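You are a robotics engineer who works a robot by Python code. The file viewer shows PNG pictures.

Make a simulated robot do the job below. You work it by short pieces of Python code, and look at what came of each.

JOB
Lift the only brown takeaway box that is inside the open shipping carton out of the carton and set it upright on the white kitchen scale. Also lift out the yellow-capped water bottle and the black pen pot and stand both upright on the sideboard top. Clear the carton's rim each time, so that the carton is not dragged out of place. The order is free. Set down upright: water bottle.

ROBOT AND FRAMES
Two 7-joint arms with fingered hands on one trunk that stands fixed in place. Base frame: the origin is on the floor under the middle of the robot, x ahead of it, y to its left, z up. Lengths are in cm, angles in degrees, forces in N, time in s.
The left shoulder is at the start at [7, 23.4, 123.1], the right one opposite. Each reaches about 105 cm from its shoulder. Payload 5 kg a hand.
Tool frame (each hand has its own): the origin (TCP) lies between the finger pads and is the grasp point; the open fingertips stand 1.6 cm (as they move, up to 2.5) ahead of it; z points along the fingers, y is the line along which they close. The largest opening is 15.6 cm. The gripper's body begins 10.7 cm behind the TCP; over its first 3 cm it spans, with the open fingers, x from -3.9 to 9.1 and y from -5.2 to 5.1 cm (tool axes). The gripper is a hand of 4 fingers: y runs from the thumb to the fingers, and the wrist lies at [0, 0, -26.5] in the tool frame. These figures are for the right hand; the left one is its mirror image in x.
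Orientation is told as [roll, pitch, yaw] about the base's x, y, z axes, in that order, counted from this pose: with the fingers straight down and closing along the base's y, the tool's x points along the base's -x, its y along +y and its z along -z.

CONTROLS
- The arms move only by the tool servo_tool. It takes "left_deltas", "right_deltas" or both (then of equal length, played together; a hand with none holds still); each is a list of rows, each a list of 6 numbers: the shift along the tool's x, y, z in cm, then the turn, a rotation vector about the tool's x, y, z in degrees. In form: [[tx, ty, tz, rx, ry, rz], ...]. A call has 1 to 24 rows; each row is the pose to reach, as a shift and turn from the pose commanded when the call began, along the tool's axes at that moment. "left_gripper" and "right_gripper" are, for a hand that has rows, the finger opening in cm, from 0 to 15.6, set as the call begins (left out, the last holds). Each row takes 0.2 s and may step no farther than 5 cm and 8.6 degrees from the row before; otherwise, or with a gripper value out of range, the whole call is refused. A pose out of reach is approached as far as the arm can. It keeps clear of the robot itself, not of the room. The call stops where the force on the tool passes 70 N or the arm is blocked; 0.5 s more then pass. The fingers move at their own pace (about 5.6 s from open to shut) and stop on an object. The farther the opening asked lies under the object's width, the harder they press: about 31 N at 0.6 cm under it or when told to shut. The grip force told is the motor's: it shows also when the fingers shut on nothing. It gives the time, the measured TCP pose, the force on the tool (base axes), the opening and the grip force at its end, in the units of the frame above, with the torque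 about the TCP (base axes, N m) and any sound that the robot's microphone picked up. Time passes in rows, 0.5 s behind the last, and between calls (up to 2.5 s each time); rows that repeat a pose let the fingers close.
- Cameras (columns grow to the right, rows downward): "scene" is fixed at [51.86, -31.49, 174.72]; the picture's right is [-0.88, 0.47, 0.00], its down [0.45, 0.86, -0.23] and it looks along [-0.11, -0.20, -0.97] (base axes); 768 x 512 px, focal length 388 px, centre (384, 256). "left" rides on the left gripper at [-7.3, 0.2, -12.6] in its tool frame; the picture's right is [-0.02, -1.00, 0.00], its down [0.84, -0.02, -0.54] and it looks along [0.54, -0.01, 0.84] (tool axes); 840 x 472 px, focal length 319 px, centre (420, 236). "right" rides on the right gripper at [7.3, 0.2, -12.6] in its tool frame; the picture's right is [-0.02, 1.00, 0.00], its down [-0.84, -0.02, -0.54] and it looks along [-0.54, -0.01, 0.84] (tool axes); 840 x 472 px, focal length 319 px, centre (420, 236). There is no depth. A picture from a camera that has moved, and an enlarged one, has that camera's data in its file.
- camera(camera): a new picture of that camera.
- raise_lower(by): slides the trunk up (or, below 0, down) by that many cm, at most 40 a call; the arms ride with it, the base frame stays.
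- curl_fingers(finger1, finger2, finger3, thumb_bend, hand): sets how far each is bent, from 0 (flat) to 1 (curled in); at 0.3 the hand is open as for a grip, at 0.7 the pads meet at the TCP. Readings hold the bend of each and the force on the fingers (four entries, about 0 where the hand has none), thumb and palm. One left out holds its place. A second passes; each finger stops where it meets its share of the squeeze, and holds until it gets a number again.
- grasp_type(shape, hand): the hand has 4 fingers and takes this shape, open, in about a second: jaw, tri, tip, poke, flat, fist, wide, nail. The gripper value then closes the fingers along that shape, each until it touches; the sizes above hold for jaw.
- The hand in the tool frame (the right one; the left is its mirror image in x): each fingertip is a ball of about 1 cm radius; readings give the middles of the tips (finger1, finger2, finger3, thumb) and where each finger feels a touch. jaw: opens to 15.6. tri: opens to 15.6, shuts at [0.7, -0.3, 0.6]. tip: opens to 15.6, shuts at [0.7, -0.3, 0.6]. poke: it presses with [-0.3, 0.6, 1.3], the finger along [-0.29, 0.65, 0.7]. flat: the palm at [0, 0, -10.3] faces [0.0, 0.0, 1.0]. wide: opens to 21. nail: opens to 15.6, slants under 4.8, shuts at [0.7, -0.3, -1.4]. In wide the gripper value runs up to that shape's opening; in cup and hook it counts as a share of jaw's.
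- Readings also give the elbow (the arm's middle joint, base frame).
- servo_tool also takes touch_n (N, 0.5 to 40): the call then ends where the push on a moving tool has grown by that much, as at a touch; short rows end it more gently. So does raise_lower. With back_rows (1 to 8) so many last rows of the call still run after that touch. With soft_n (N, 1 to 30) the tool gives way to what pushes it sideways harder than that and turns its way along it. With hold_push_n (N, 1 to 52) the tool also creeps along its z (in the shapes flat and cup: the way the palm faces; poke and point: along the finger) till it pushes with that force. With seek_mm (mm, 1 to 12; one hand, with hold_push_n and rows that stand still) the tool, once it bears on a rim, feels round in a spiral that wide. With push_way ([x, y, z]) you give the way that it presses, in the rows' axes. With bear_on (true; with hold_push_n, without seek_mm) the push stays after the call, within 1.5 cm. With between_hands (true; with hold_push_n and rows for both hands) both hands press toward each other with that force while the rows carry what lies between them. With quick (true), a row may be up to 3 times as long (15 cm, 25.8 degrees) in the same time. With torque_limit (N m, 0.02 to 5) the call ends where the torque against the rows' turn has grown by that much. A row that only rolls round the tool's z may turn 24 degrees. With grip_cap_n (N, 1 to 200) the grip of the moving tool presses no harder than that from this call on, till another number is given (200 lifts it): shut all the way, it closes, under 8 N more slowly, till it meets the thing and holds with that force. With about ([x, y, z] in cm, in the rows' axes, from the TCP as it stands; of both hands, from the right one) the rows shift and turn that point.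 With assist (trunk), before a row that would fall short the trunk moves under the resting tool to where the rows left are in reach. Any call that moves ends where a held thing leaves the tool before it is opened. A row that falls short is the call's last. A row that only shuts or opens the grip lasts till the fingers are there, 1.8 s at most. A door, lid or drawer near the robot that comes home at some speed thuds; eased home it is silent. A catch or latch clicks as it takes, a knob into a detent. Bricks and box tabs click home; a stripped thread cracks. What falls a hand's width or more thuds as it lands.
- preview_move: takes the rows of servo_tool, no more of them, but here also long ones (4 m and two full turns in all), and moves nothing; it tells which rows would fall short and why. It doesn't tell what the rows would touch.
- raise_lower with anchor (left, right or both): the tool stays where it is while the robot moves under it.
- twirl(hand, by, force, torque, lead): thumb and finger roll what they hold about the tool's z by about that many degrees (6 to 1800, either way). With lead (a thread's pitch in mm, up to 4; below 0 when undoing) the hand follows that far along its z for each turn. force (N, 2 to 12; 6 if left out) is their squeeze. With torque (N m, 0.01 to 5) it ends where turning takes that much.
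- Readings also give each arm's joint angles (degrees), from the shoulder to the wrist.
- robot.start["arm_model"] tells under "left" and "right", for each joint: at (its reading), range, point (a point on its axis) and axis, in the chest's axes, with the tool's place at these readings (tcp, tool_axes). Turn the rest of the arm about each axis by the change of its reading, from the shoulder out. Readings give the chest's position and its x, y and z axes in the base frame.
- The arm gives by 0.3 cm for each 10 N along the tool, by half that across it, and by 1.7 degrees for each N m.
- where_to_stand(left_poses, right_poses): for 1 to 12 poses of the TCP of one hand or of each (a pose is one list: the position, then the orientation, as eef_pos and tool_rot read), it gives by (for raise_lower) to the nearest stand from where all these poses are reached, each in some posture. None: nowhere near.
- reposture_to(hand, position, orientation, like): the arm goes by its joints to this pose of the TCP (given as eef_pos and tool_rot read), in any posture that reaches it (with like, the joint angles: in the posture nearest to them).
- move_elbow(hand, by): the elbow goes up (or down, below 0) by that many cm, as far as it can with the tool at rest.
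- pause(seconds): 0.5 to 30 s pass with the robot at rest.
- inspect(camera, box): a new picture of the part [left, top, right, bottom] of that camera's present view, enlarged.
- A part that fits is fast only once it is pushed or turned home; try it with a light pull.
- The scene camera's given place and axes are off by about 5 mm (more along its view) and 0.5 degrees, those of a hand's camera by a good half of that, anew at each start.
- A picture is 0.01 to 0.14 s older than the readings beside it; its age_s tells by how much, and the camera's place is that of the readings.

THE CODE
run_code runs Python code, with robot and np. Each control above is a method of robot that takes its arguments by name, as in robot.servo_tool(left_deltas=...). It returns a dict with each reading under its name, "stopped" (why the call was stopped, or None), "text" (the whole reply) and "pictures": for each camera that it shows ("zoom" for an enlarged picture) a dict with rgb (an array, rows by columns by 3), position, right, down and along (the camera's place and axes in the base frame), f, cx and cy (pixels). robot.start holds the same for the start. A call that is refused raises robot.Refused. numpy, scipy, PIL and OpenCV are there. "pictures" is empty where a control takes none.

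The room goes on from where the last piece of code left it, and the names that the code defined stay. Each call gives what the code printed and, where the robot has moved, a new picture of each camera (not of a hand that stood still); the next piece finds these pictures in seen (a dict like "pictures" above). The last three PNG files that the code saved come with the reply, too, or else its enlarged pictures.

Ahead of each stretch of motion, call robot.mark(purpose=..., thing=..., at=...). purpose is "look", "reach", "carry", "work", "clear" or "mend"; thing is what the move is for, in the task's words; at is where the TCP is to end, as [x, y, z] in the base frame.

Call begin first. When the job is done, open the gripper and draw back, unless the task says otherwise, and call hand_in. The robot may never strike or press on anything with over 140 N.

Request:
begin()

```text
The code runs in /workdir/runs/start0.
clock: 0.0
left_eef_pos: [57.93, -5.2, 105.43]
left_tool_rot: [0.0, 0.1, 0.0]
left_force: [-0.3, 0.4, -0.6]
left_ft_torque: [-0.02, -0.01, 0.0]
left_opening: 15.58
left_gripper_force: 0.0
left_shape: jaw
left_bend: [0.3, 0.3, 0.3, 0.3]
left_finger forces: [0.0, 0.0, 0.0, 0.0, 0.0, 0.0]
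left_fingertips: [[-2.2, 8.84, 0.57], [2.18, 8.82, 0.62], [2.2, -8.75, 0.69], [-2.18, -8.82, 0.6]]
left_joint angles: [117.6, 18.9, -114.3, 83.4, -62.1, 79.8, -33.6]
left_elbow: [37.9, 31.72, 137.78]
right_eef_pos: [47.99, -56.35, 107.04]
right_tool_rot: [-0.1, 0.0, 0.0]
right_force: [-0.3, 0.5, 0.7]
right_ft_torque: [-0.02, 0.01, 0.0]
right_opening: 15.61
right_gripper_force: 0.1
right_shape: jaw
right_bend: [0.3, 0.3, 0.3, 0.3]
right_finger forces: [0.1, 0.0, 0.0, 0.0, 0.0, 0.1]
right_fingertips: [[2.16, 8.68, 0.56], [-2.21, 8.72, 0.69], [-2.21, -8.71, 0.59], [2.15, -8.69, 0.6]]
right_joint angles: [25.1, 108.4, -25.8, 94.2, -73.4, 89.2, 86.2]
right_elbow: [5.56, -57.49, 133.26]
trunk travel left (down, up): [-61.7, 32.3]
chest position: [0.0, -0.01, 123.04]
chest axes: [[1.0, 0.0, -0.0001], [0.0, 1.0, 0.0002], [0.0001, -0.0002, 1.0]]
at 0 s; pictures: scene, right, left
```

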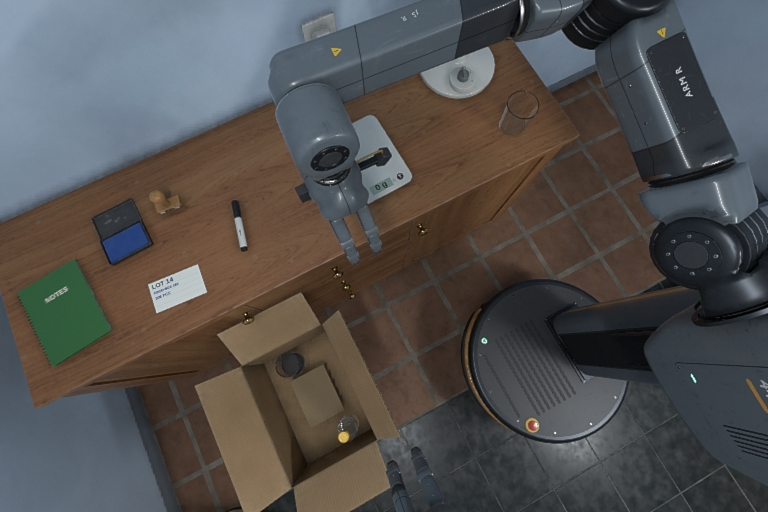

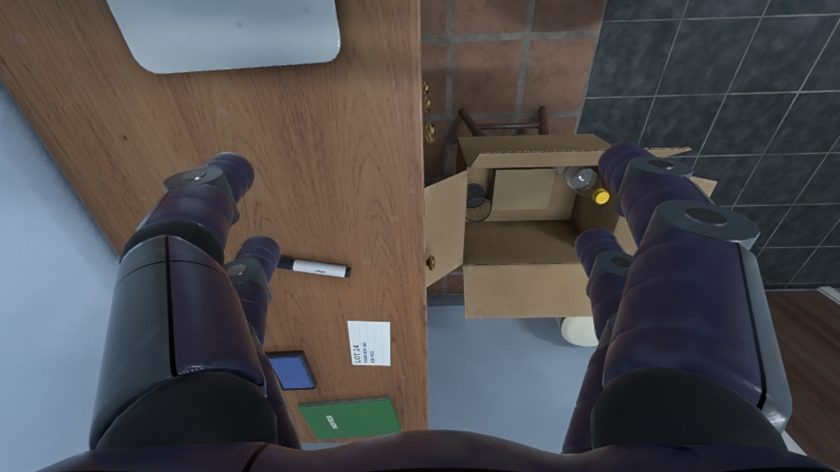

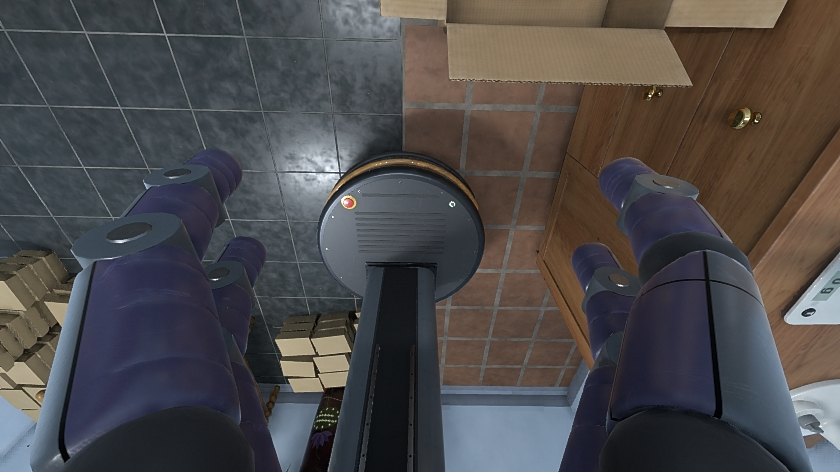

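```python
import numpy as np, json
from PIL import Image
S=robot.start
print(S.keys())
for k,p in S['pictures'].items():
    print(k,{a:(np.round(b,4).tolist() if a!='rgb' else b.shape) for a,b in p.items()})
print(json.dumps(S['arm_model']))
z1=robot.inspect(camera='scene',box=[180,280,420,512])
z2=robot.inspect(camera='right',box=[420,110,720,330])
z3=robot.inspect(camera='scene',box=[250,330,380,460])
print(z1['text'])
```

```text
dict_keys(['stopped', 'text', 'clock', 'left_eef_pos', 'left_tool_rot', 'left_force', 'left_ft_torque', 'left_opening', 'left_gripper_force', 'left_shape', 'left_bend', 'left_finger forces', 'left_fingertips', 'left_joint angles', 'left_elbow', 'right_eef_pos', 'right_tool_rot', 'right_force', 'right_ft_torque', 'right_opening', 'right_gripper_force', 'right_shape', 'right_bend', 'right_finger forces', 'right_fingertips', 'right_joint angles', 'right_elbow', 'trunk travel left (down, up)', 'chest position', 'chest axes', 'pictures', 'arm_model'])
scene {'position': [51.86, -31.49, 174.72], 'right': [-0.8842, 0.4671, 0.0], 'down': [0.4548, 0.8608, -0.2286], 'along': [-0.1068, -0.2022, -0.9735], 'f': 388.3, 'cx': 384.0, 'cy': 256.0, 'age_s': 0.059, 'rgb': (512, 768, 3)}
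right {'position': [40.59, -56.13, 119.67], 'right': [0.025, 0.9997, 0.0009], 'down': [0.8385, -0.0215, 0.5446], 'along': [0.5444, -0.0129, -0.8387], 'f': 319.0, 'cx': 420.0, 'cy': 236.0, 'age_s': 0.02, 'rgb': (472, 840, 3)}
left {'position': [65.17, -4.96, 117.94], 'right': [0.0256, -0.9997, -0.0005], 'down': [-0.8385, -0.0217, 0.5445], 'along': [-0.5442, -0.0136, -0.8388], 'f': 319.0, 'cx': 420.0, 'cy': 236.0, 'age_s': 0.02, 'rgb': (472, 840, 3)}
{"left": {"at": [117.58, 18.9, -114.33, 83.43, -62.05, 79.81, -33.59], "range": [[-66.0, 170.0], [-23.0, 147.0], [-147.0, 147.0], [2.0, 144.0], [-164.0, 164.0], [-115.0, 115.0], [-172.0, 172.0]], "point": [[6.98, 15.73, 0.01], [6.98, 23.39, 0.0], [15.82, 26.8, 4.62], [37.93, 31.94, 14.65], [47.87, 22.24, 13.78], [57.9, -5.06, 8.7], [57.9, -5.07, 3.2]], "axis": [[0.0, -1.0, 0.0002], [-0.4632, 0.0002, 0.8863], [-0.8385, -0.324, -0.4381], [0.3038, 0.3895, -0.8695], [-0.5453, 0.8194, 0.1766], [0.8325, 0.554, 0.0001], [-0.0002, 0.0002, 1.0]], "slides": [false, false, false, false, false, false, false], "tcp": [57.9, -5.07, -17.76], "tool_axes": [[-1.0, -0.0009, -0.0002], [-0.0009, 1.0, -0.0002], [0.0002, -0.0002, -1.0]]}, "right": {"at": [25.1, 108.37, -25.8, 94.25, -73.42, 89.23, 86.2], "range": [[-66.0, 170.0], [-23.0, 147.0], [-147.0, 147.0], [2.0, 144.0], [-164.0, 164.0], [-115.0, 115.0], [-172.0, 172.0]], "point": [[6.98, -15.67, 0.01], [6.98, -23.33, 0.01], [5.57, -33.33, 3.03], [5.54, -57.13, 10.08], [18.83, -61.17, 10.83], [47.95, -56.31, 10.45], [47.95, -56.31, 4.95]], "axis": [[0.0, -1.0, 0.0002], [-0.9055, -0.0001, -0.4243], [-0.1337, -0.949, 0.2856], [0.0317, 0.284, 0.9583], [0.9977, -0.0665, -0.0133], [0.0665, 0.9978, -0.0002], [0.0002, -0.0002, -1.0]], "slides": [false, false, false, false, false, false, false], "tcp":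 [47.96, -56.31, -16.01], "tool_axes": [[-1.0, 0.0002, -0.0002], [0.0002, 1.0, -0.0002], [0.0002, -0.0002, -1.0]]}}
2.21 times; it has an f, cx and cy of its own
at 0 s; pictures: 002_zoom.png, 003_zoom.png, 004_zoom.png
```

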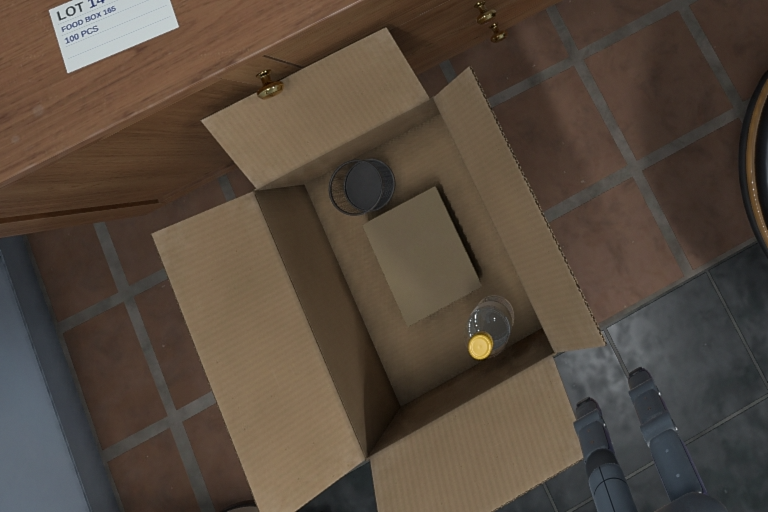

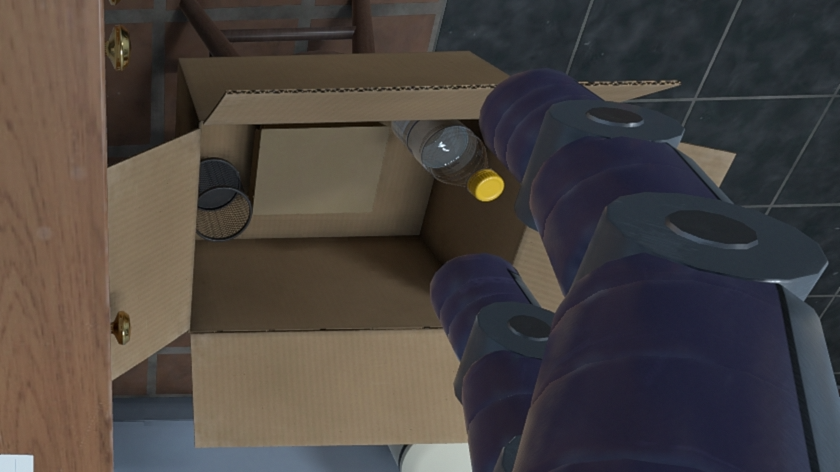

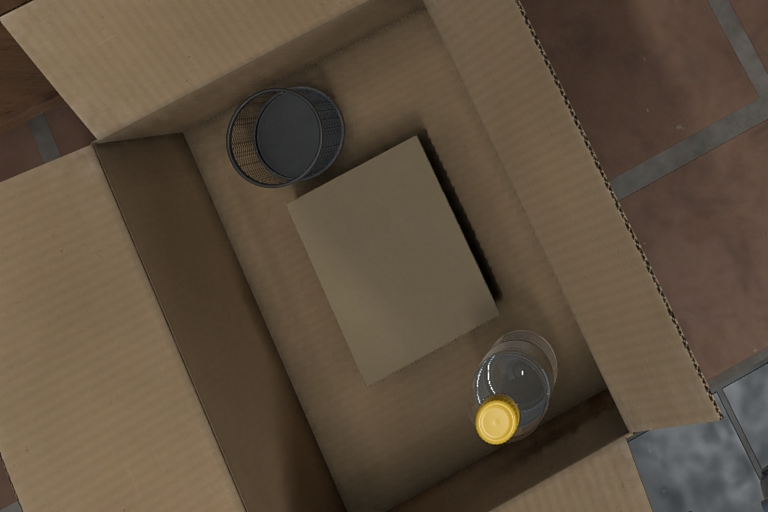

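```python
def ray(p,u,v):
    d=np.array(p['along'])+np.array(p['right'])*(u-p['cx'])/p['f']+np.array(p['down'])*(v-p['cy'])/p['f']
    return np.array(p['position'],float),d/np.linalg.norm(d)
def tri(*obs):
    A=np.zeros((3,3));b=np.zeros(3);rs=[]
    for p,u,v in obs:
        o,d=ray(p,u,v);M=np.eye(3)-np.outer(d,d);A+=M;b+=M@o;rs.append((o,M))
    x=np.linalg.solve(A,b)
    return np.round(x,2),[round(float(np.linalg.norm(M@(x-o))),2) for o,M in rs]
def onz(p,u,v,z):
    o,d=ray(p,u,v);return np.round(o+d*(z-o[2])/d[2],2)
def proj(p,X):
    r=np.array(X,float)-np.array(p['position']);z=r@np.array(p['along'])
    return np.array([p['cx']+p['f']*(r@np.array(p['right']))/z,p['cy']+p['f']*(r@np.array(p['down']))/z]).T
Z1=z1['pictures']['zoom'];Z2=z2['pictures']['zoom'];Z3=z3['pictures']['zoom']
P0=S['pictures']
print('cap',tri((Z3,496,421),(Z2,488,186)))
print('box corners: far -y',tri((Z3,288,205),(Z2,253,215)))
print('near -y',tri((Z3,418,136),(Z2,261,128)))
print('far +y',tri((Z3,368,385),(Z2,372,212)))
print('near +y',tri((Z3,498,315),(Z2,391,126)))
print('pot rim',tri((Z3,275,138),(Z2,221,213)))
print('pot bottom',tri((Z3,300,133),(Z2,216,181)))
print('carton rim far -y',tri((Z1,255,191),(Z2,191,332)))
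print('carton rim near -y',tri((Z1,433,98),(Z2,200,125)))
print('carton floor far +y',tri((Z1,399,405),(Z2,421,235)))
print('near flap -y',tri((Z1,471,67),(Z2,226,91),(P0['left'],692,86)))
print('near flap +y',tri((Z1,605,345),(Z2,680,82),(P0['left'],449,80)))
print('far flap -y',tri((Z1,152,234),(Z2,196,446)))
z4=robot.inspect(camera='right',box=[455,150,595,230])
z5=robot.inspect(camera='scene',box=[290,90,450,230])
z6=robot.inspect(camera='left',box=[370,0,800,160])
```

```text
cap (array([ 74.3 , -14.57,  52.46]), [0.11, 0.11])
box corners: far -y (array([ 85.  , -36.18,  38.19]), [0.15, 0.15])
near -y (array([ 72.91, -36.17,  37.41]), [0.22, 0.22])
far +y (array([ 85.22, -20.02,  37.71]), [0.14, 0.14])
near +y (array([ 73.24, -19.79,  37.19]), [0.1, 0.1])
pot rim (array([ 82.73, -41.32,  41.85]), [0.0, 0.0])
pot bottom (array([ 82.23, -41.05,  33.91]), [0.29, 0.29])
carton rim far -y (array([ 91.91, -46.26,  54.74]), [0.08, 0.08])
carton rim near -y (array([ 65.52, -46.43,  54.9 ]), [0.25, 0.25])
carton floor far +y (array([ 92.23, -10.02,  32.63]), [0.13, 0.13])
near flap -y (array([ 58.69, -46.2 ,  65.19]), [0.47, 0.18, 0.31])
near flap +y (array([58.9 , -9.49, 65.09]), [0.17, 0.21, 0.05])
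far flap -y (array([102.23, -46.29,  63.39]), [0.22, 0.22])
at 0 s; pictures: 005_zoom.png, 006_zoom.png, 007_zoom.png
```

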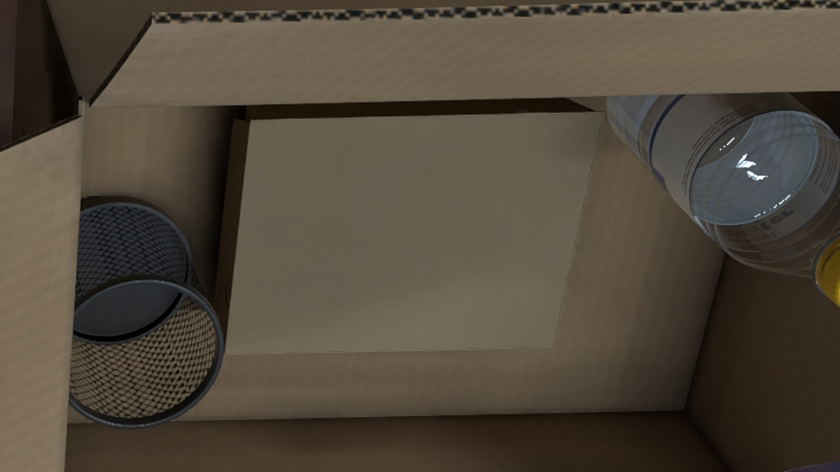

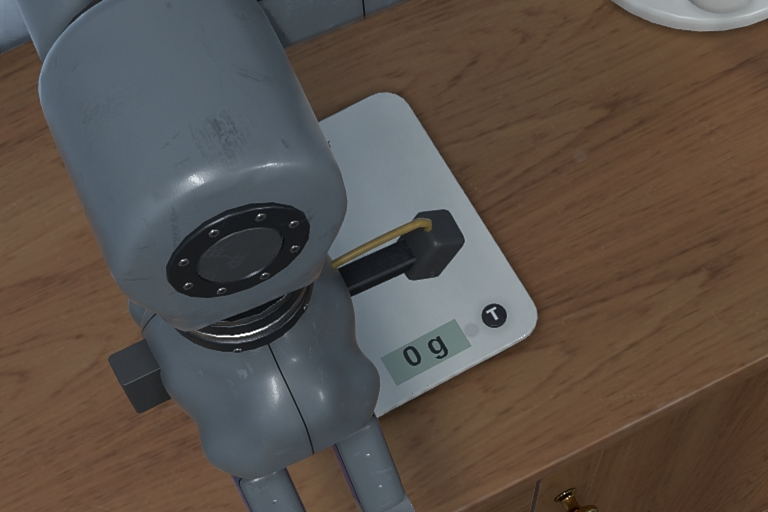

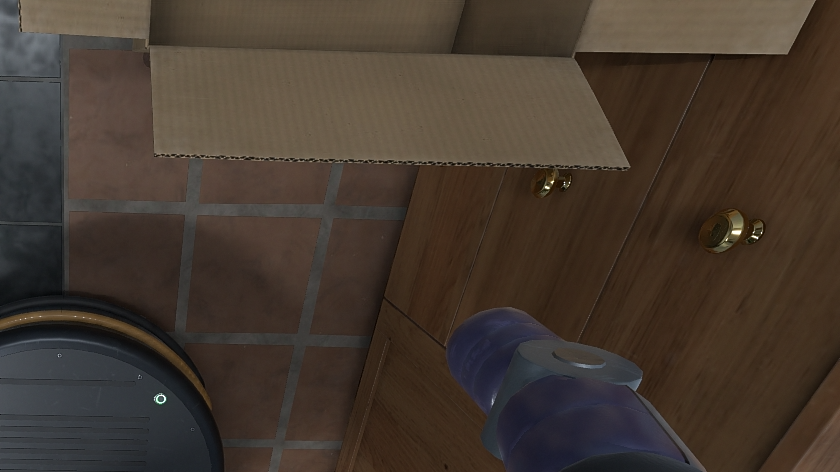

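```python
Z4=z4['pictures']['zoom'];Z5=z5['pictures']['zoom'];Z6=z6['pictures']['zoom']
print('box: far -y',tri((Z3,288,205),(Z4,226,354)))
print('near -y',tri((Z3,418,136),(Z4,250,119)))
print('far +y',tri((Z3,368,385),(Z4,555,348)))
print('near +y',tri((Z3,498,315),(Z4,604,112)))
z7=robot.inspect(camera='scene',box=[130,190,270,330]);Z7=z7['pictures']['zoom']
z8=robot.inspect(camera='right',box=[260,235,460,385]);Z8=z8['pictures']['zoom']
z9=robot.inspect(camera='right',box=[90,0,440,160]);Z9=z9['pictures']['zoom']
```

```text
box: far -y (array([ 85.03, -36.17,  38.03]), [0.14, 0.14])
near -y (array([ 72.86, -36.17,  37.87]), [0.24, 0.24])
far +y (array([ 85.16, -20.03,  37.92]), [0.13, 0.13])
near +y (array([ 73.28, -19.81,  37.15]), [0.15, 0.15])
at 0 s; pictures: 008_zoom.png, 009_zoom.png, 010_zoom.png
```

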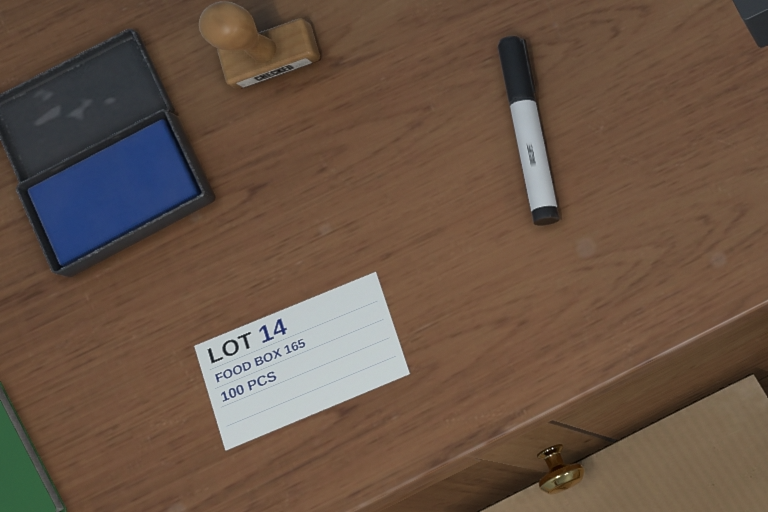

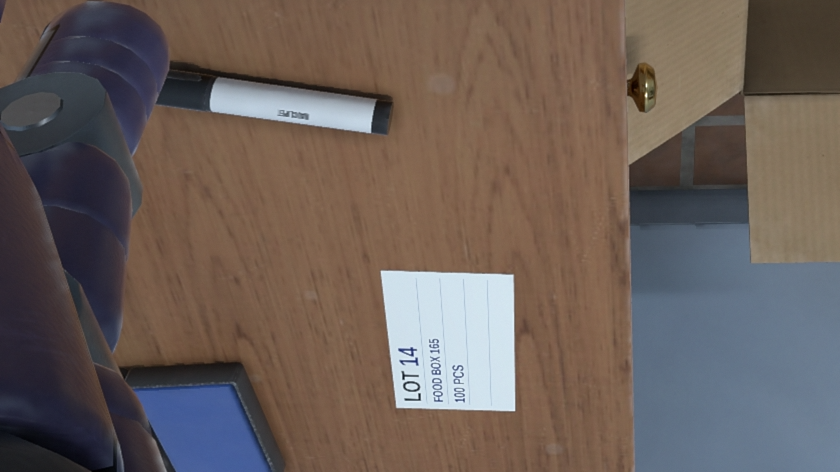

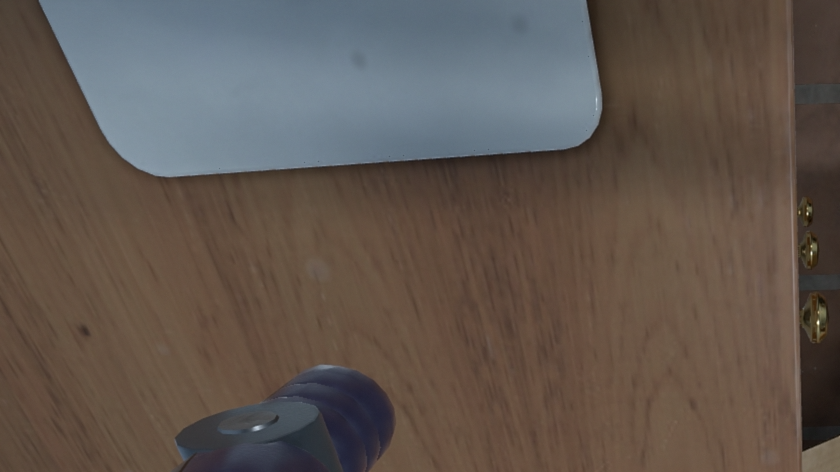

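```python
for a,b in [((195,346),(396,408)),((375,272),(381,271)),((409,373),(513,275)),((226,449),(515,411))]:
    print(tri((Z7,*a),(Z8,*b)))
print('spot',tri((Z7,585,247),(Z8,440,83)))
print('marker end',tri((Z7,546,220),(Z8,388,117)))
print('knob',tri((Z7,561,478),(Z8,644,86)))
z10=robot.inspect(camera='left',box=[740,230,840,350]);Z10=z10['pictures']['zoom']
z11=robot.inspect(camera='scene',box=[320,400,380,460]);Z11=z11['pictures']['zoom']
z12=robot.inspect(camera='right',box=[540,150,640,220]);Z12=z12['pictures']['zoom']
```

```text
(array([ 95.65, -71.09,  80.97]), [0.35, 0.35])
(array([ 83.12, -70.13,  81.15]), [0.35, 0.35])
(array([ 83.64, -62.77,  81.14]), [0.28, 0.28])
(array([ 96.16, -63.68,  80.97]), [0.35, 0.35])
spot (array([ 69.87, -65.14,  81.44]), [0.23, 0.23])
marker end (array([ 71.31, -67.76,  82.18]), [0.27, 0.27])
knob (array([ 81.29, -54.92,  67.24]), [0.16, 0.16])
at 0 s; pictures: 011_zoom.png, 012_zoom.png, 013_zoom.png
```

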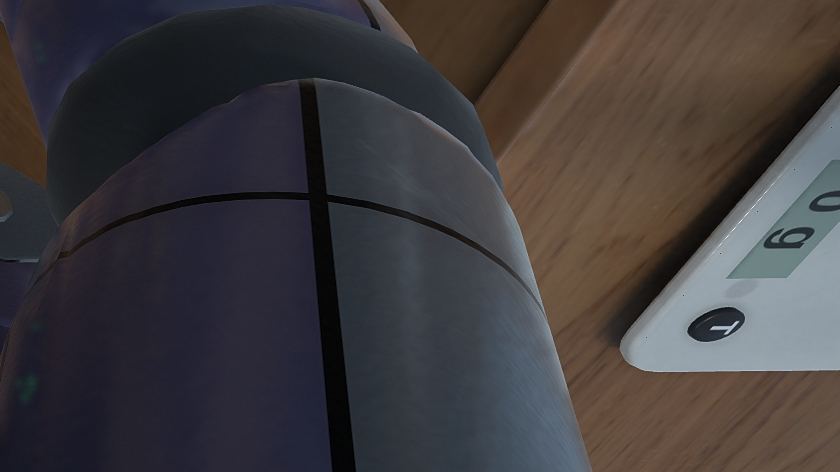

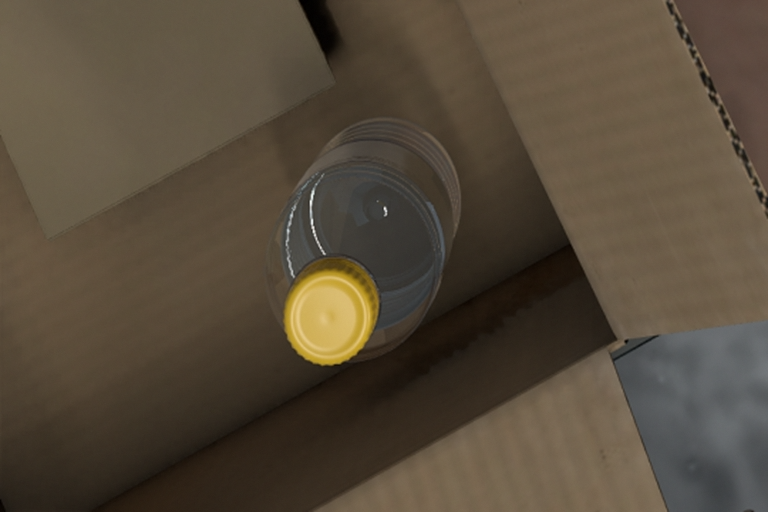

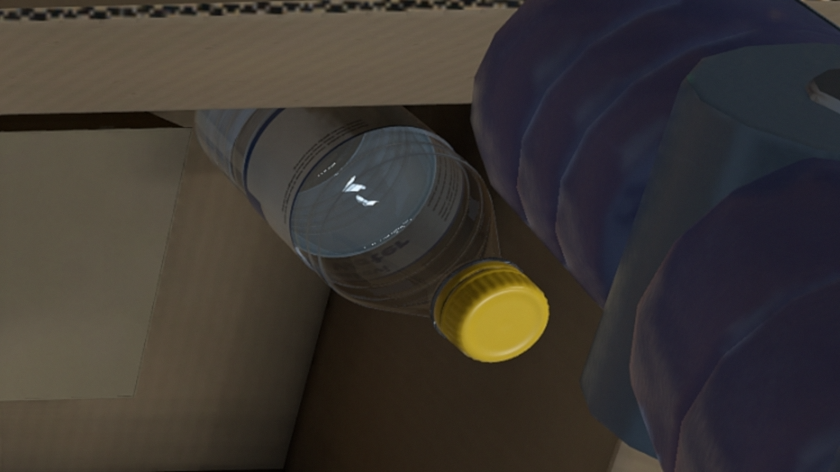

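```python
print('T button',tri((Z5,494,316),(Z10,717,324)))
print('g',tri((Z5,438,348),(Z10,787,239)))
print('cap',tri((Z11,329,316),(Z12,504,321)))
zs=83.0
for nm,p in [('corner back -x',(395,88)),('corner front -x',(542,326)),('back edge',(319,121)),('front edge',(378,414)),('disp',(382,357)),('disp',(456,319)),('disp',(470,347)),('disp',(396,385)),('T',(494,316))]:
    print(nm,onz(Z5,*p,zs))
for nm,p in [('corner back +x',(128,179)),('corner front +x',(608,147)),('back edge',(39,0)),('front edge',(586,0))]:
    print(nm,onz(Z9,*p,zs))
sc=P0['scene']
for nm,p in [('sb front -x',(579,137)),('sb front +x',(34,405)),('sb back',(0,225)),('sb back',(270,103)),('glass',(515,122)),('lamp',(458,66)),('stamp',(167,203)),('marker',(235,201)),('marker',(243,250)),('pad',(125,232))]:
    print(nm,onz(sc,*p,81))
print('edge right cam',onz(P0['right'],421,10,81),onz(P0['right'],428,420,81))
print('rim +y far',onz(Z1,367,459,54.8),' +y near',onz(Z1,553,353,54.8))
print('floor: far -y',onz(Z1,304,185,32.6),'far +y',onz(Z1,399,405,32.6))
print('flap -y near',tri((Z1,388,28),(Z6,789,54)))
print('flap +y near',tri((Z1,582,458),(Z6,20,32)))
print('pot rim', [onz(Z3,*p,41.8) for p in [(227,138),(323,138),(275,88),(275,188)]])
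print('cap', [onz(Z11,*p,52.5) for p in [(284,316),(375,316),(329,268),(329,365)]])
print('bottle body', [onz(Z11,*p,46) for p in [(267,265),(445,265)]])
print('bottle base', [onz(Z11,*p,33) for p in [(385,118),(460,200),(380,208)]])
```

```text
T button (array([ 28.51, -67.68,  81.89]), [0.41, 0.41])
g (array([ 33.08, -67.39,  81.79]), [0.36, 0.36])
cap (array([ 74.24, -14.61,  52.98]), [0.16, 0.16])
corner back -x [ 26.3  -86.12  83.  ]
corner front -x [ 25.84 -64.84  83.  ]
back edge [ 32.38 -86.31  83.  ]
front edge [ 38.91 -64.39  83.  ]
disp [ 36.75 -67.98  83.  ]
disp [ 30.88 -68.09  83.  ]
disp [ 31.01 -65.79  83.  ]
disp [ 36.84 -65.7   83.  ]
T [ 28.44 -67.06  83.  ]
corner back +x [ 43.83 -84.71  83.  ]
corner front +x [ 43.14 -63.91  83.  ]
back edge [ 37.62 -85.06  83.  ]
front edge [ 38.15 -63.98  83.  ]
sb front -x [-19.74 -55.5   81.  ]
sb front +x [128.23 -57.36  81.  ]
sb back [ 123.61 -103.39   81.  ]
sb back [  49.06 -103.47   81.  ]
glass [ -7.02 -67.28  81.  ]
lamp [ -2.29 -89.61  81.  ]
stamp [ 84.21 -89.25  81.  ]
marker [ 68.6  -81.62  81.  ]
marker [ 71.88 -68.7   81.  ]
pad [ 96.29 -86.88  81.  ]
edge right cam [ 39.02 -55.96  81.  ] [116.42 -56.15  81.  ]
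rim +y far [92.24 -9.69 54.8 ]  +y near [65.78 -9.68 54.8 ]
floor: far -y [ 92.07 -46.26  32.6 ] far +y [ 92.34 -10.09  32.6 ]
flap -y near (array([ 66.22, -56.36,  62.39]), [0.44, 0.44])
flap +y near (array([66.77,  0.53, 63.55]), [0.31, 0.31])
pot rim [array([ 86.3 , -43.21,  41.8 ]), array([ 79.19, -39.45,  41.8 ]), array([ 81.05, -45.03,  41.8 ]), array([ 84.41, -37.68,  41.8 ])]
cap [array([ 75.55, -15.18,  52.5 ]), array([ 72.8 , -13.73,  52.5 ]), array([ 73.51, -15.82,  52.5 ]), array([ 74.88, -13.08,  52.5 ])]
bottle body [array([ 76.6 , -16.13,  46.  ]), array([ 70.92, -13.13,  46.  ])]
bottle base [array([ 72.49, -17.28,  33.  ]), array([ 71.22, -13.14,  33.  ]), array([ 74.18, -14.36,  33.  ])]
at 0 s; pictures: none, as the robot has not moved
```

```python
from scipy.spatial.transform import Rotation as Rot, Slerp
from scipy.optimize import least_squares
import cv2
AM=S['arm_model']
R0=np.diag([-1.,1,-1])
def rpy2R(rpy): return Rot.from_euler('xyz',rpy,degrees=True).as_matrix()@R0
def R2rpy(R): return Rot.from_matrix(R@R0.T).as_euler('xyz',degrees=True)
def fk(q,h,side='right'):
    m=AM[side];R=np.eye(3);t=np.zeros(3);pts=[];axs=[];Ts=[]
    for i in range(7):
        a=np.array(m['axis'][i]);a=a/np.linalg.norm(a);p=np.array(m['point'][i])
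        pts.append(R@p+t+[0,0,h]);axs.append(R@a)
        Ri=Rot.from_rotvec(a*np.radians(q[i]-m['at'][i])).as_matrix()
        t=R@(p-Ri@p)+t;R=R@Ri;Ts.append((R.copy(),t+[0,0,h]))
    return R@np.array(m['tcp'])+t+[0,0,h],R@np.array(m['tool_axes']).T,np.array(pts),np.array(axs),Ts
q0=np.array(S['right_joint angles'])
p,R,pts,axs,Ts=fk(q0,123.04);print(p,R2rpy(R));print(pts.round(1))
p,R,pts,axs,Ts=fk(np.zeros(7),0);print(p.round(1),R.round(2));print(pts.round(2));print(axs.round(2))
za=robot.inspect(camera='scene',box=[250,20,470,280]);ZA=za['pictures']['zoom']
zb=robot.inspect(camera='scene',box=[440,0,768,320]);ZB=zb['pictures']['zoom']
for pose in ([82.7,-41.3,39.5,0,0,-90],[82.7,-41.3,39.5,-7,-10,-90],[79,-28,35.5,0,0,90],[74.25,-14.55,45,0,0,90]):
    print(pose,robot.where_to_stand(right_poses=[pose])['text'])
```

```text
[ 47.97427675 -56.35461517 107.05853059] [-0.02223445 -0.05695553 -0.07234763]
[[  7.  -15.7 123. ]
 [  7.  -23.3 123. ]
 [  5.6 -33.3 126.1]
 [  5.5 -57.1 133.1]
 [ 18.8 -61.2 133.9]
 [ 47.9 -56.3 133.5]
 [ 47.9 -56.4 128. ]]
[   7.   -30.1 -103.8] [[-0.  1.  0.]
 [ 1.  0. -0.]
 [-0.  0. -1.]]
[[ 6.980e+00 -1.567e+01  1.000e-02]
 [ 6.980e+00 -2.333e+01  1.000e-02]
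 [ 6.980e+00 -2.334e+01 -1.053e+01]
 [ 1.028e+01 -2.334e+01 -3.513e+01]
 [ 7.000e+00 -2.334e+01 -4.865e+01]
 [ 7.000e+00 -3.013e+01 -7.738e+01]
 [ 7.000e+00 -3.014e+01 -8.288e+01]]
[[ 0. -1.  0.]
 [-1. -0. -0.]
 [ 0. -0. -1.]
 [ 0. -1.  0.]
 [ 0. -0. -1.]
 [ 0. -1.  0.]
 [ 0. -0. -1.]]
[82.7, -41.3, 39.5, 0, 0, -90] by: None
[82.7, -41.3, 39.5, -7, -10, -90] by: None
[79, -28, 35.5, 0, 0, 90] by: -60.0
[74.25, -14.55, 45, 0, 0, 90] by: -50.0
at 0 s; pictures: scene, 014_zoom.png, 015_zoom.png
```

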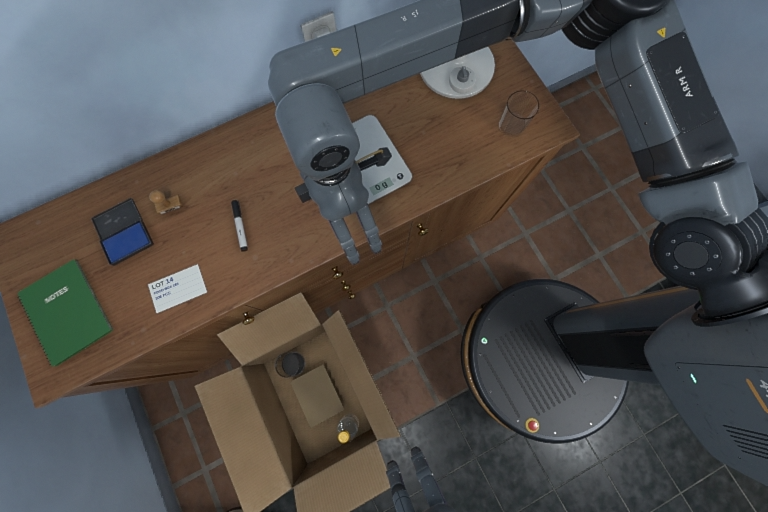

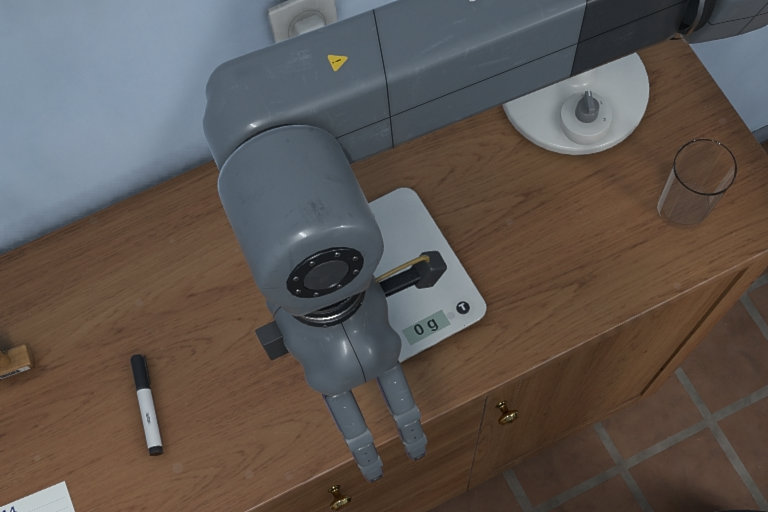

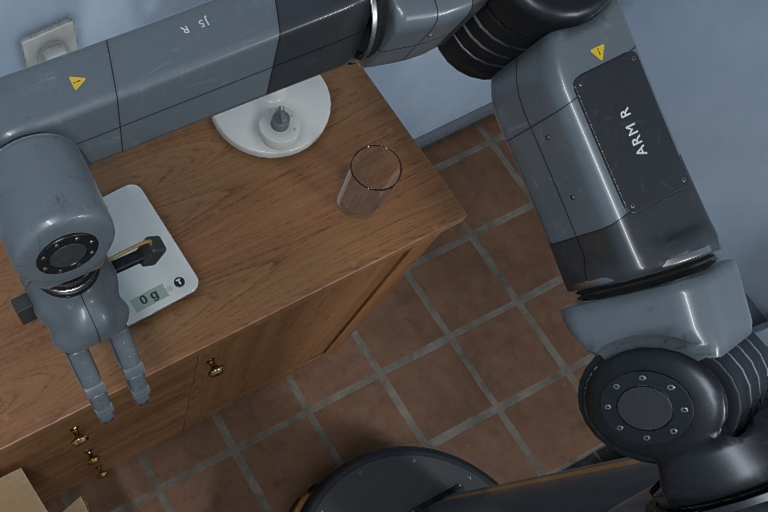

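```python
def ony(p,u,v,y):
    o,d=ray(p,u,v);return np.round(o+d*(y-o[1])/d[1],2)
for y in (-55.5,-55.2,-54.8):
    print(y,'blk front top',ony(Z5,120,386,y),'front bottom',ony(Z5,140,413,y),'back top',ony(Z5,108,358,-112.7-y))
for y in (-55.2,-54.8):
    print(y,'cam',ony(Z5,464,240,y),ony(Z5,437,277,y),ony(Z5,410,277,y),ony(Z5,447,210,-112.4-y))
print('j6 cap centre',[ (y,ony(Z5,240,257,y)) for y in (-53,-52.5,-52,-51.5,-51)])
for z in (133.5,):
    print('housing',[onz(ZA,*p,z) for p in [(219,185),(382,235),(204,120),(215,70),(300,28),(400,147)]])
print('proj tips',[proj(ZA,np.array(S['right_eef_pos'])+rpy2R(S['right_tool_rot'])@np.array(t)).round() for t in S['right_fingertips']])
print('proj cam',proj(Z5,P0['right']['position']))
print('proj wrist',proj(Z5,[47.95,-56.3,133.5]))
print('left tips',[proj(Z1,np.array(S['left_eef_pos'])+rpy2R(S['left_tool_rot'])@np.array(t)).round() for t in S['left_fingertips']])
```

```text
-55.5 blk front top [ 52.88 -55.5  123.53] front bottom [ 52.71 -55.5  120.46] back top [ 52.82 -57.2  122.65]
-55.2 blk front top [ 52.87 -55.2  124.17] front bottom [ 52.7  -55.2  121.14] back top [ 52.83 -57.5  122.04]
-54.8 blk front top [ 52.85 -54.8  125.02] front bottom [ 52.69 -54.8  122.04] back top [ 52.84 -57.9  121.23]
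-55.2 cam [ 38.03 -55.2  122.51] [ 39.25 -55.2  120.4 ] [ 40.49 -55.2  121.57] [ 37.73 -57.2  121.46]
-54.8 cam [ 38.26 -54.8  123.39] [ 39.46 -54.8  121.31] [ 40.69 -54.8  122.47] [ 37.51 -57.6  120.63]
j6 cap centre [(-53, array([ 47.48, -53.  , 133.5 ])), (-52.5, array([ 47.59, -52.5 , 134.46])), (-52, array([ 47.69, -52.  , 135.42])), (-51.5, array([ 47.79, -51.5 , 136.38])), (-51, array([ 47.89, -51.  , 137.34]))]
housing [array([ 50.58, -61.45, 133.5 ]), array([ 43.37, -53.85, 133.5 ]), array([ 49.54, -66.02, 133.5 ]), array([ 47.45, -69.01, 133.5 ]), array([ 41.36, -69.34, 133.5 ]), array([ 39.68, -58.66, 133.5 ])]
proj tips [array([407., 453.]), array([365., 475.]), array([283., 318.]), array([324., 299.])]
proj cam [398.51262019 280.4391011 ]
proj wrist [181.76925225 179.75136614]
left tips [array([699., 660.]), array([753., 626.]), array([633., 386.]), array([581., 415.])]
at 0 s; pictures: none, as the robot has not moved
```

```python
def obb(c,ax,h): return (np.array(c,float),np.array(ax,float),np.array(h,float))
def aabb(lo,hi):
    lo=np.array(lo,float);hi=np.array(hi,float);return obb((lo+hi)/2,np.eye(3),(hi-lo)/2)
def plate(a,b,c,th=0.3):
    a,b,c=map(lambda v:np.array(v,float),(a,b,c));u=b-a;v=c-a;n=np.cross(u,v)
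    return obb(a+u/2+v/2,[u/np.linalg.norm(u),v/np.linalg.norm(v),n/np.linalg.norm(n)],[np.linalg.norm(u)/2,np.linalg.norm(v)/2,th])
OBS={'wall_near':aabb([65.3,-46.7,32],[65.9,-9.4,55]),'wall_far':aabb([92,-46.7,32],[92.6,-9.4,55]),
'wall_r':aabb([65.3,-46.8,32],[92.6,-46.2,55]),'wall_l':aabb([65.3,-10.0,32],[92.6,-9.4,55]),
'flap_near':plate([65.6,-46.3,54.9],[65.6,-9.5,54.9],[58.7,-46.3,65.3]),
'flap_far':plate([92.2,-46.3,54.9],[92.2,-9.5,54.9],[102.3,-46.3,63.5]),
'flap_r':plate([65.8,-46.4,54.9],[92.2,-46.4,54.9],[65.8,-56.4,62.6]),
'flap_l':plate([65.8,-9.7,54.9],[92.2,-9.7,54.9],[65.8,0.6,63.7]),
'sb_top':aabb([-20,-104,78],[129,-55.7,81]),'sb_body':aabb([-19,-104,0],[128,-57,80]),
'knob':aabb([79.7,-57.5,65.6],[82.9,-54.2,68.8]),'knobs_mid':aabb([52,-57.5,15],[57,-54.2,72]),'knob2':aabb([25,-57.5,65],[31,-54.2,69]),
'glass':aabb([-11,-71,81],[-2,-62,95]),'lamp':aabb([-13,-101,81],[9,-79,106]),'wall':aabb([-100,-120,0],[200,-104,250]),
'scale':aabb([25.7,-86.5,81],[43.9,-63.8,82.8])}
def sd(P,o):
    c,ax,h=o;d=np.abs((P-c)@ax.T)-h
    return np.linalg.norm(np.maximum(d,0),axis=1)+np.minimum(d.max(1),0)
def seg(a,b,r,n=8): return [(np.array(a)+(np.array(b)-np.array(a))*t,r) for t in np.linspace(0,1,n)]
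def hand_sph(op=15.6):
    s=[];yt=op/2+1;yk=max(5.2,0.45*yt+3.6)
    for sx in(-1,1):
        for sy in(-1,1):
            s+=[('fing',)+x for x in seg([2.2*sx,yt*sy,0.6],[2.2*sx,yk*sy,-5],1.15,5)]
            s+=[('fing',)+x for x in seg([2.2*sx,yk*sy,-5],[2.2*sx,3.6*sy,-11],1.5,5)]
            s+=[('palm',)+x for x in seg([2.2*sx,3.6*sy,-12],[2.2*sx,3.6*sy,-15],2.1,3)]
    for sy in(-1,1):
        s+=[('blk',)+x for x in seg([-4.4,sy,-13.3],[-4.4,sy,-16],0.7,3)]
    s+=[('cam',)+x for x in seg([7.5,0.2,-13],[8.6,0.2,-14.6],2.0,3)]
    s+=[('flange',)+x for x in seg([0,0,-17],[0,0,-26.5],4.2,5)]
    return s
def spheres(q,h,op=15.6):
    p,R,pts,axs,Ts=fk(q,h)
    s=[(n,p+R@c,r) for n,c,r in hand_sph(op)]
    W=pts[5];a6=axs[5];F=W-6.8*a6
    s+=[('wrist',)+x for x in seg(W+1.0*a6,F-0.8*a6,4.8,5)]
    s+=[('fore',)+x for x in seg(F,pts[4],4.8,14)]
    s+=[('elbow',)+x for x in seg(pts[4],pts[3],6,6)]
    s+=[('upper',)+x for x in seg(pts[3],pts[1],6.5,12)]
    return s
def clear(q,h,op=15.6,k=4,extra=None,skip=()):
    s=spheres(q,h,op)+(extra or []);P=np.array([x[1] for x in s]);r=np.array([x[2] for x in s]);out=[]
    for n,o in OBS.items():
        if n in skip: continue
        d=sd(P,o)-r;i=d.argmin();out.append((round(float(d[i]),1),n,s[i][0]))
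    return sorted(out)[:k]
LIM=np.array(AM['right']['range'])
def swivel(q,h,side='right'):
    p,R,pts,axs,Ts=fk(q,h,side);Sh,E,W=pts[1],pts[3],pts[5]-6.8*axs[5]*(1 if side=='right' else -1)
    n=(W-Sh)/np.linalg.norm(W-Sh);up=np.array([0,0,1.])-n*n[2];up/=np.linalg.norm(up);out=np.cross(n,up)
    e=E-Sh;return np.degrees(np.arctan2(e@out,e@up))
def ik(pos,R,h,qi,sw=None,side='right'):
    pos=np.array(pos,float);qi=np.array(qi,float)
    def f(q):
        p,Rr,_,_,_=fk(q,h,side)
        r=[p-pos,Rot.from_matrix(Rr@R.T).as_rotvec()*57.3]
        if sw is None: r.append((q-qi)*0.003)
        else: r.append([(swivel(q,h,side)-sw)*0.02])
        return np.concatenate(r)
    s=least_squares(f,np.clip(qi,LIM[:,0]+.1,LIM[:,1]-.1),bounds=(LIM[:,0],LIM[:,1]),max_nfev=60)
    return s.x,float(np.linalg.norm(s.fun[:6]))
def tilt(yaw,bx=0,by=0):
    # wrist leans toward the robot by bx, toward +y by by
    return Rot.from_rotvec(np.radians([-by,-bx,0])).as_matrix()@rpy2R([0,0,yaw])
print('swivel now',swivel(q0,123.04))
qg=[90,15,-170,35,0,60,0]
for nm,pos,Rs,op in [('box',[79,-28,35.5],[(90,0,0),(90,6,0)],15.6),('bottle',[74.25,-14.55,45],[(90,0,0),(90,0,-6)],10),('pot',[82.7,-41.3,39.5],[(-90,10,7),(-90,15,7),(90,12,30)],10.5)]:
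    for r in Rs:
        for h in (78,86):
            for sw in (30,60):
                best=None
                for qi in ([90,30,-120,35,-40,60,0],[90,30,-120,35,-40,60,160],[90,30,-120,35,-40,60,-160]):
                    q,e=ik(pos,tilt(*r),h,qi,sw)
                    if best is None or e<best[1]: best=(q,e)
                    if e<0.02: break
                q,e=best
                print(nm,r,h,sw,q.round(0),round(e,2),round(swivel(q,h)),clear(q,h,op,3))
```

```text
swivel now 76.97441412507712
box (90, 0, 0) 78 30 [  96.   22. -147.   40.  -40.   63.    3.] 0.0 36 [(1.3, 'flap_near', 'fore'), (3.0, 'wall_far', 'fing'), (3.2, 'wall_near', 'fing')]
box (90, 0, 0) 78 60 [  88.   27. -121.   37.  -64.   70.    7.] 0.0 60 [(-0.7, 'flap_near', 'fore'), (3.0, 'wall_far', 'fing'), (3.1, 'wall_near', 'fing')]
box (90, 0, 0) 86 30 [  85.   17. -147.   28.  -36.   61.   -1.] 0.0 33 [(1.8, 'flap_near', 'fore'), (3.0, 'wall_far', 'fing'), (3.2, 'wall_near', 'fing')]
box (90, 0, 0) 86 60 [  78.   21. -119.   25.  -64.   66.    2.] 0.0 60 [(0.1, 'flap_near', 'fore'), (3.0, 'wall_far', 'fing'), (3.1, 'wall_near', 'fing')]
box (90, 6, 0) 78 30 [ 100.   26. -147.   51.  -45.   54.    7.] 0.0 38 [(1.3, 'flap_near', 'fore'), (3.0, 'wall_far', 'fing'), (3.3, 'wall_near', 'fing')]
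box (90, 6, 0) 78 60 [  91.   32. -123.   48.  -68.   61.   12.] 0.0 60 [(-0.6, 'flap_near', 'fore'), (3.0, 'wall_far', 'fing'), (3.3, 'wall_near', 'fing')]
box (90, 6, 0) 86 30 [  90.   22. -147.   42.  -42.   50.    4.] 0.0 35 [(2.2, 'flap_near', 'fore'), (3.0, 'wall_far', 'fing'), (3.3, 'wall_near', 'fing')]
box (90, 6, 0) 86 60 [  82.   28. -120.   39.  -68.   57.    9.] 0.0 60 [(0.3, 'flap_near', 'fore'), (3.0, 'wall_far', 'fing'), (3.3, 'wall_near', 'fing')]
bottle (90, 0, 0) 78 30 [ 112.   18. -147.   61.  -42.   63.   20.] 0.0 37 [(0.6, 'wall_near', 'fing'), (0.8, 'wall_l', 'fing'), (1.0, 'flap_l', 'palm')]
bottle (90, 0, 0) 78 60 [ 102.   26. -124.   59.  -65.   72.   26.] 0.0 60 [(0.5, 'wall_near', 'fing'), (0.8, 'wall_l', 'fing'), (1.0, 'flap_l', 'palm')]
bottle (90, 0, 0) 86 30 [ 104.   16. -147.   57.  -44.   58.   20.] 0.0 37 [(0.6, 'wall_near', 'fing'), (0.8, 'wall_l', 'fing'), (1.0, 'flap_l', 'palm')]
bottle (90, 0, 0) 86 60 [  94.   24. -124.   55.  -67.   67.   26.] 0.0 60 [(0.5, 'wall_near', 'fing'), (0.8, 'wall_l', 'fing'), (1.0, 'flap_l', 'palm')]
bottle (90, 0, -6) 78 30 [ 112.   21. -147.   63.  -38.   61.   16.] 0.0 38 [(0.6, 'wall_near', 'fing'), (1.1, 'wall_l', 'fing'), (2.0, 'flap_l', 'fing')]
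bottle (90, 0, -6) 78 60 [ 102.   28. -125.   60.  -60.   69.   23.] 0.0 60 [(0.5, 'wall_near', 'fing'), (1.1, 'wall_l', 'fing'), (2.0, 'flap_l', 'fing')]
bottle (90, 0, -6) 86 30 [ 104.   19. -147.   59.  -38.   56.   15.] 0.0 38 [(0.6, 'wall_near', 'fing'), (1.1, 'wall_l', 'fing'), (2.0, 'flap_l', 'fing')]
bottle (90, 0, -6) 86 60 [  94.   27. -124.   56.  -62.   64.   21.] 0.0 60 [(0.5, 'wall_near', 'fing'), (1.1, 'wall_l', 'fing'), (2.0, 'flap_l', 'fing')]
pot (-90, 10, 7) 78 30 [  89.   39. -109.   45.  -86.   66. -172.] 2.02 72 [(0.7, 'flap_near', 'fore'), (2.4, 'wall_r', 'fing'), (2.8, 'flap_r', 'blk')]
pot (-90, 10, 7) 78 60 [  87.   40. -105.   45.  -88.   67. -172.] 2.0 75 [(0.4, 'flap_near', 'fore'), (2.4, 'wall_r', 'fing'), (2.8, 'flap_r', 'blk')]
pot (-90, 10, 7) 86 30 [  86.   24. -147.   25.  -40.   55.  172.] 0.99 32 [(1.0, 'wall_r', 'blk'), (1.2, 'wall_far', 'fing'), (1.3, 'flap_r', 'blk')]
pot (-90, 10, 7) 86 60 [  86.   24. -147.   25.  -41.   55.  172.] 0.99 32 [(1.0, 'wall_r', 'blk'), (1.2, 'wall_far', 'fing'), (1.3, 'flap_r', 'blk')]
pot (-90, 15, 7) 78 30 [  93.   40. -120.   48.  -79.   57. -172.] 0.52 64 [(1.1, 'flap_near', 'fore'), (1.7, 'wall_r', 'fing'), (2.0, 'flap_r', 'blk')]
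pot (-90, 15, 7) 78 60 [  90.   41. -111.   48.  -85.   60. -172.] 0.39 71 [(0.5, 'flap_near', 'fore'), (1.6, 'wall_r', 'fing'), (2.0, 'flap_r', 'blk')]
pot (-90, 15, 7) 86 30 [  83.   38. -113.   43.  -83.   53. -172.] 1.17 67 [(1.9, 'wall_r', 'fing'), (2.1, 'flap_near', 'fore'), (2.3, 'flap_r', 'blk')]
pot (-90, 15, 7) 86 60 [  81.   39. -107.   43.  -88.   55. -172.] 1.13 72 [(1.7, 'flap_near', 'fore'), (1.9, 'wall_r', 'fing'), (2.3, 'flap_r', 'blk')]
pot (90, 12, 30) 78 30 [ 100.   22. -147.   43.  -77.   60.   22.] 0.0 37 [(1.2, 'wall_r', 'fing'), (1.8, 'wall_far', 'fing'), (2.8, 'flap_r', 'cam')]
pot (90, 12, 30) 78 60 [  93.   28. -123.   43.  -99.   68.   22.] 0.0 60 [(1.2, 'wall_r', 'fing'), (1.8, 'wall_far', 'fing'), (2.0, 'flap_near', 'fore')]
pot (90, 12, 30) 86 30 [  89.   18. -147.   33.  -75.   56.   21.] 0.0 34 [(1.2, 'wall_r', 'fing'), (1.8, 'wall_far', 'fing'), (2.8, 'flap_r', 'cam')]
pot (90, 12, 30) 86 60 [  83.   24. -120.   33. -100.   63.   21.] 0.0 60 [(1.2, 'wall_r', 'fing'), (1.8, 'wall_far', 'fing'), (2.8, 'flap_r', 'cam')]
at 0 s; pictures: none, as the robot has not moved
```

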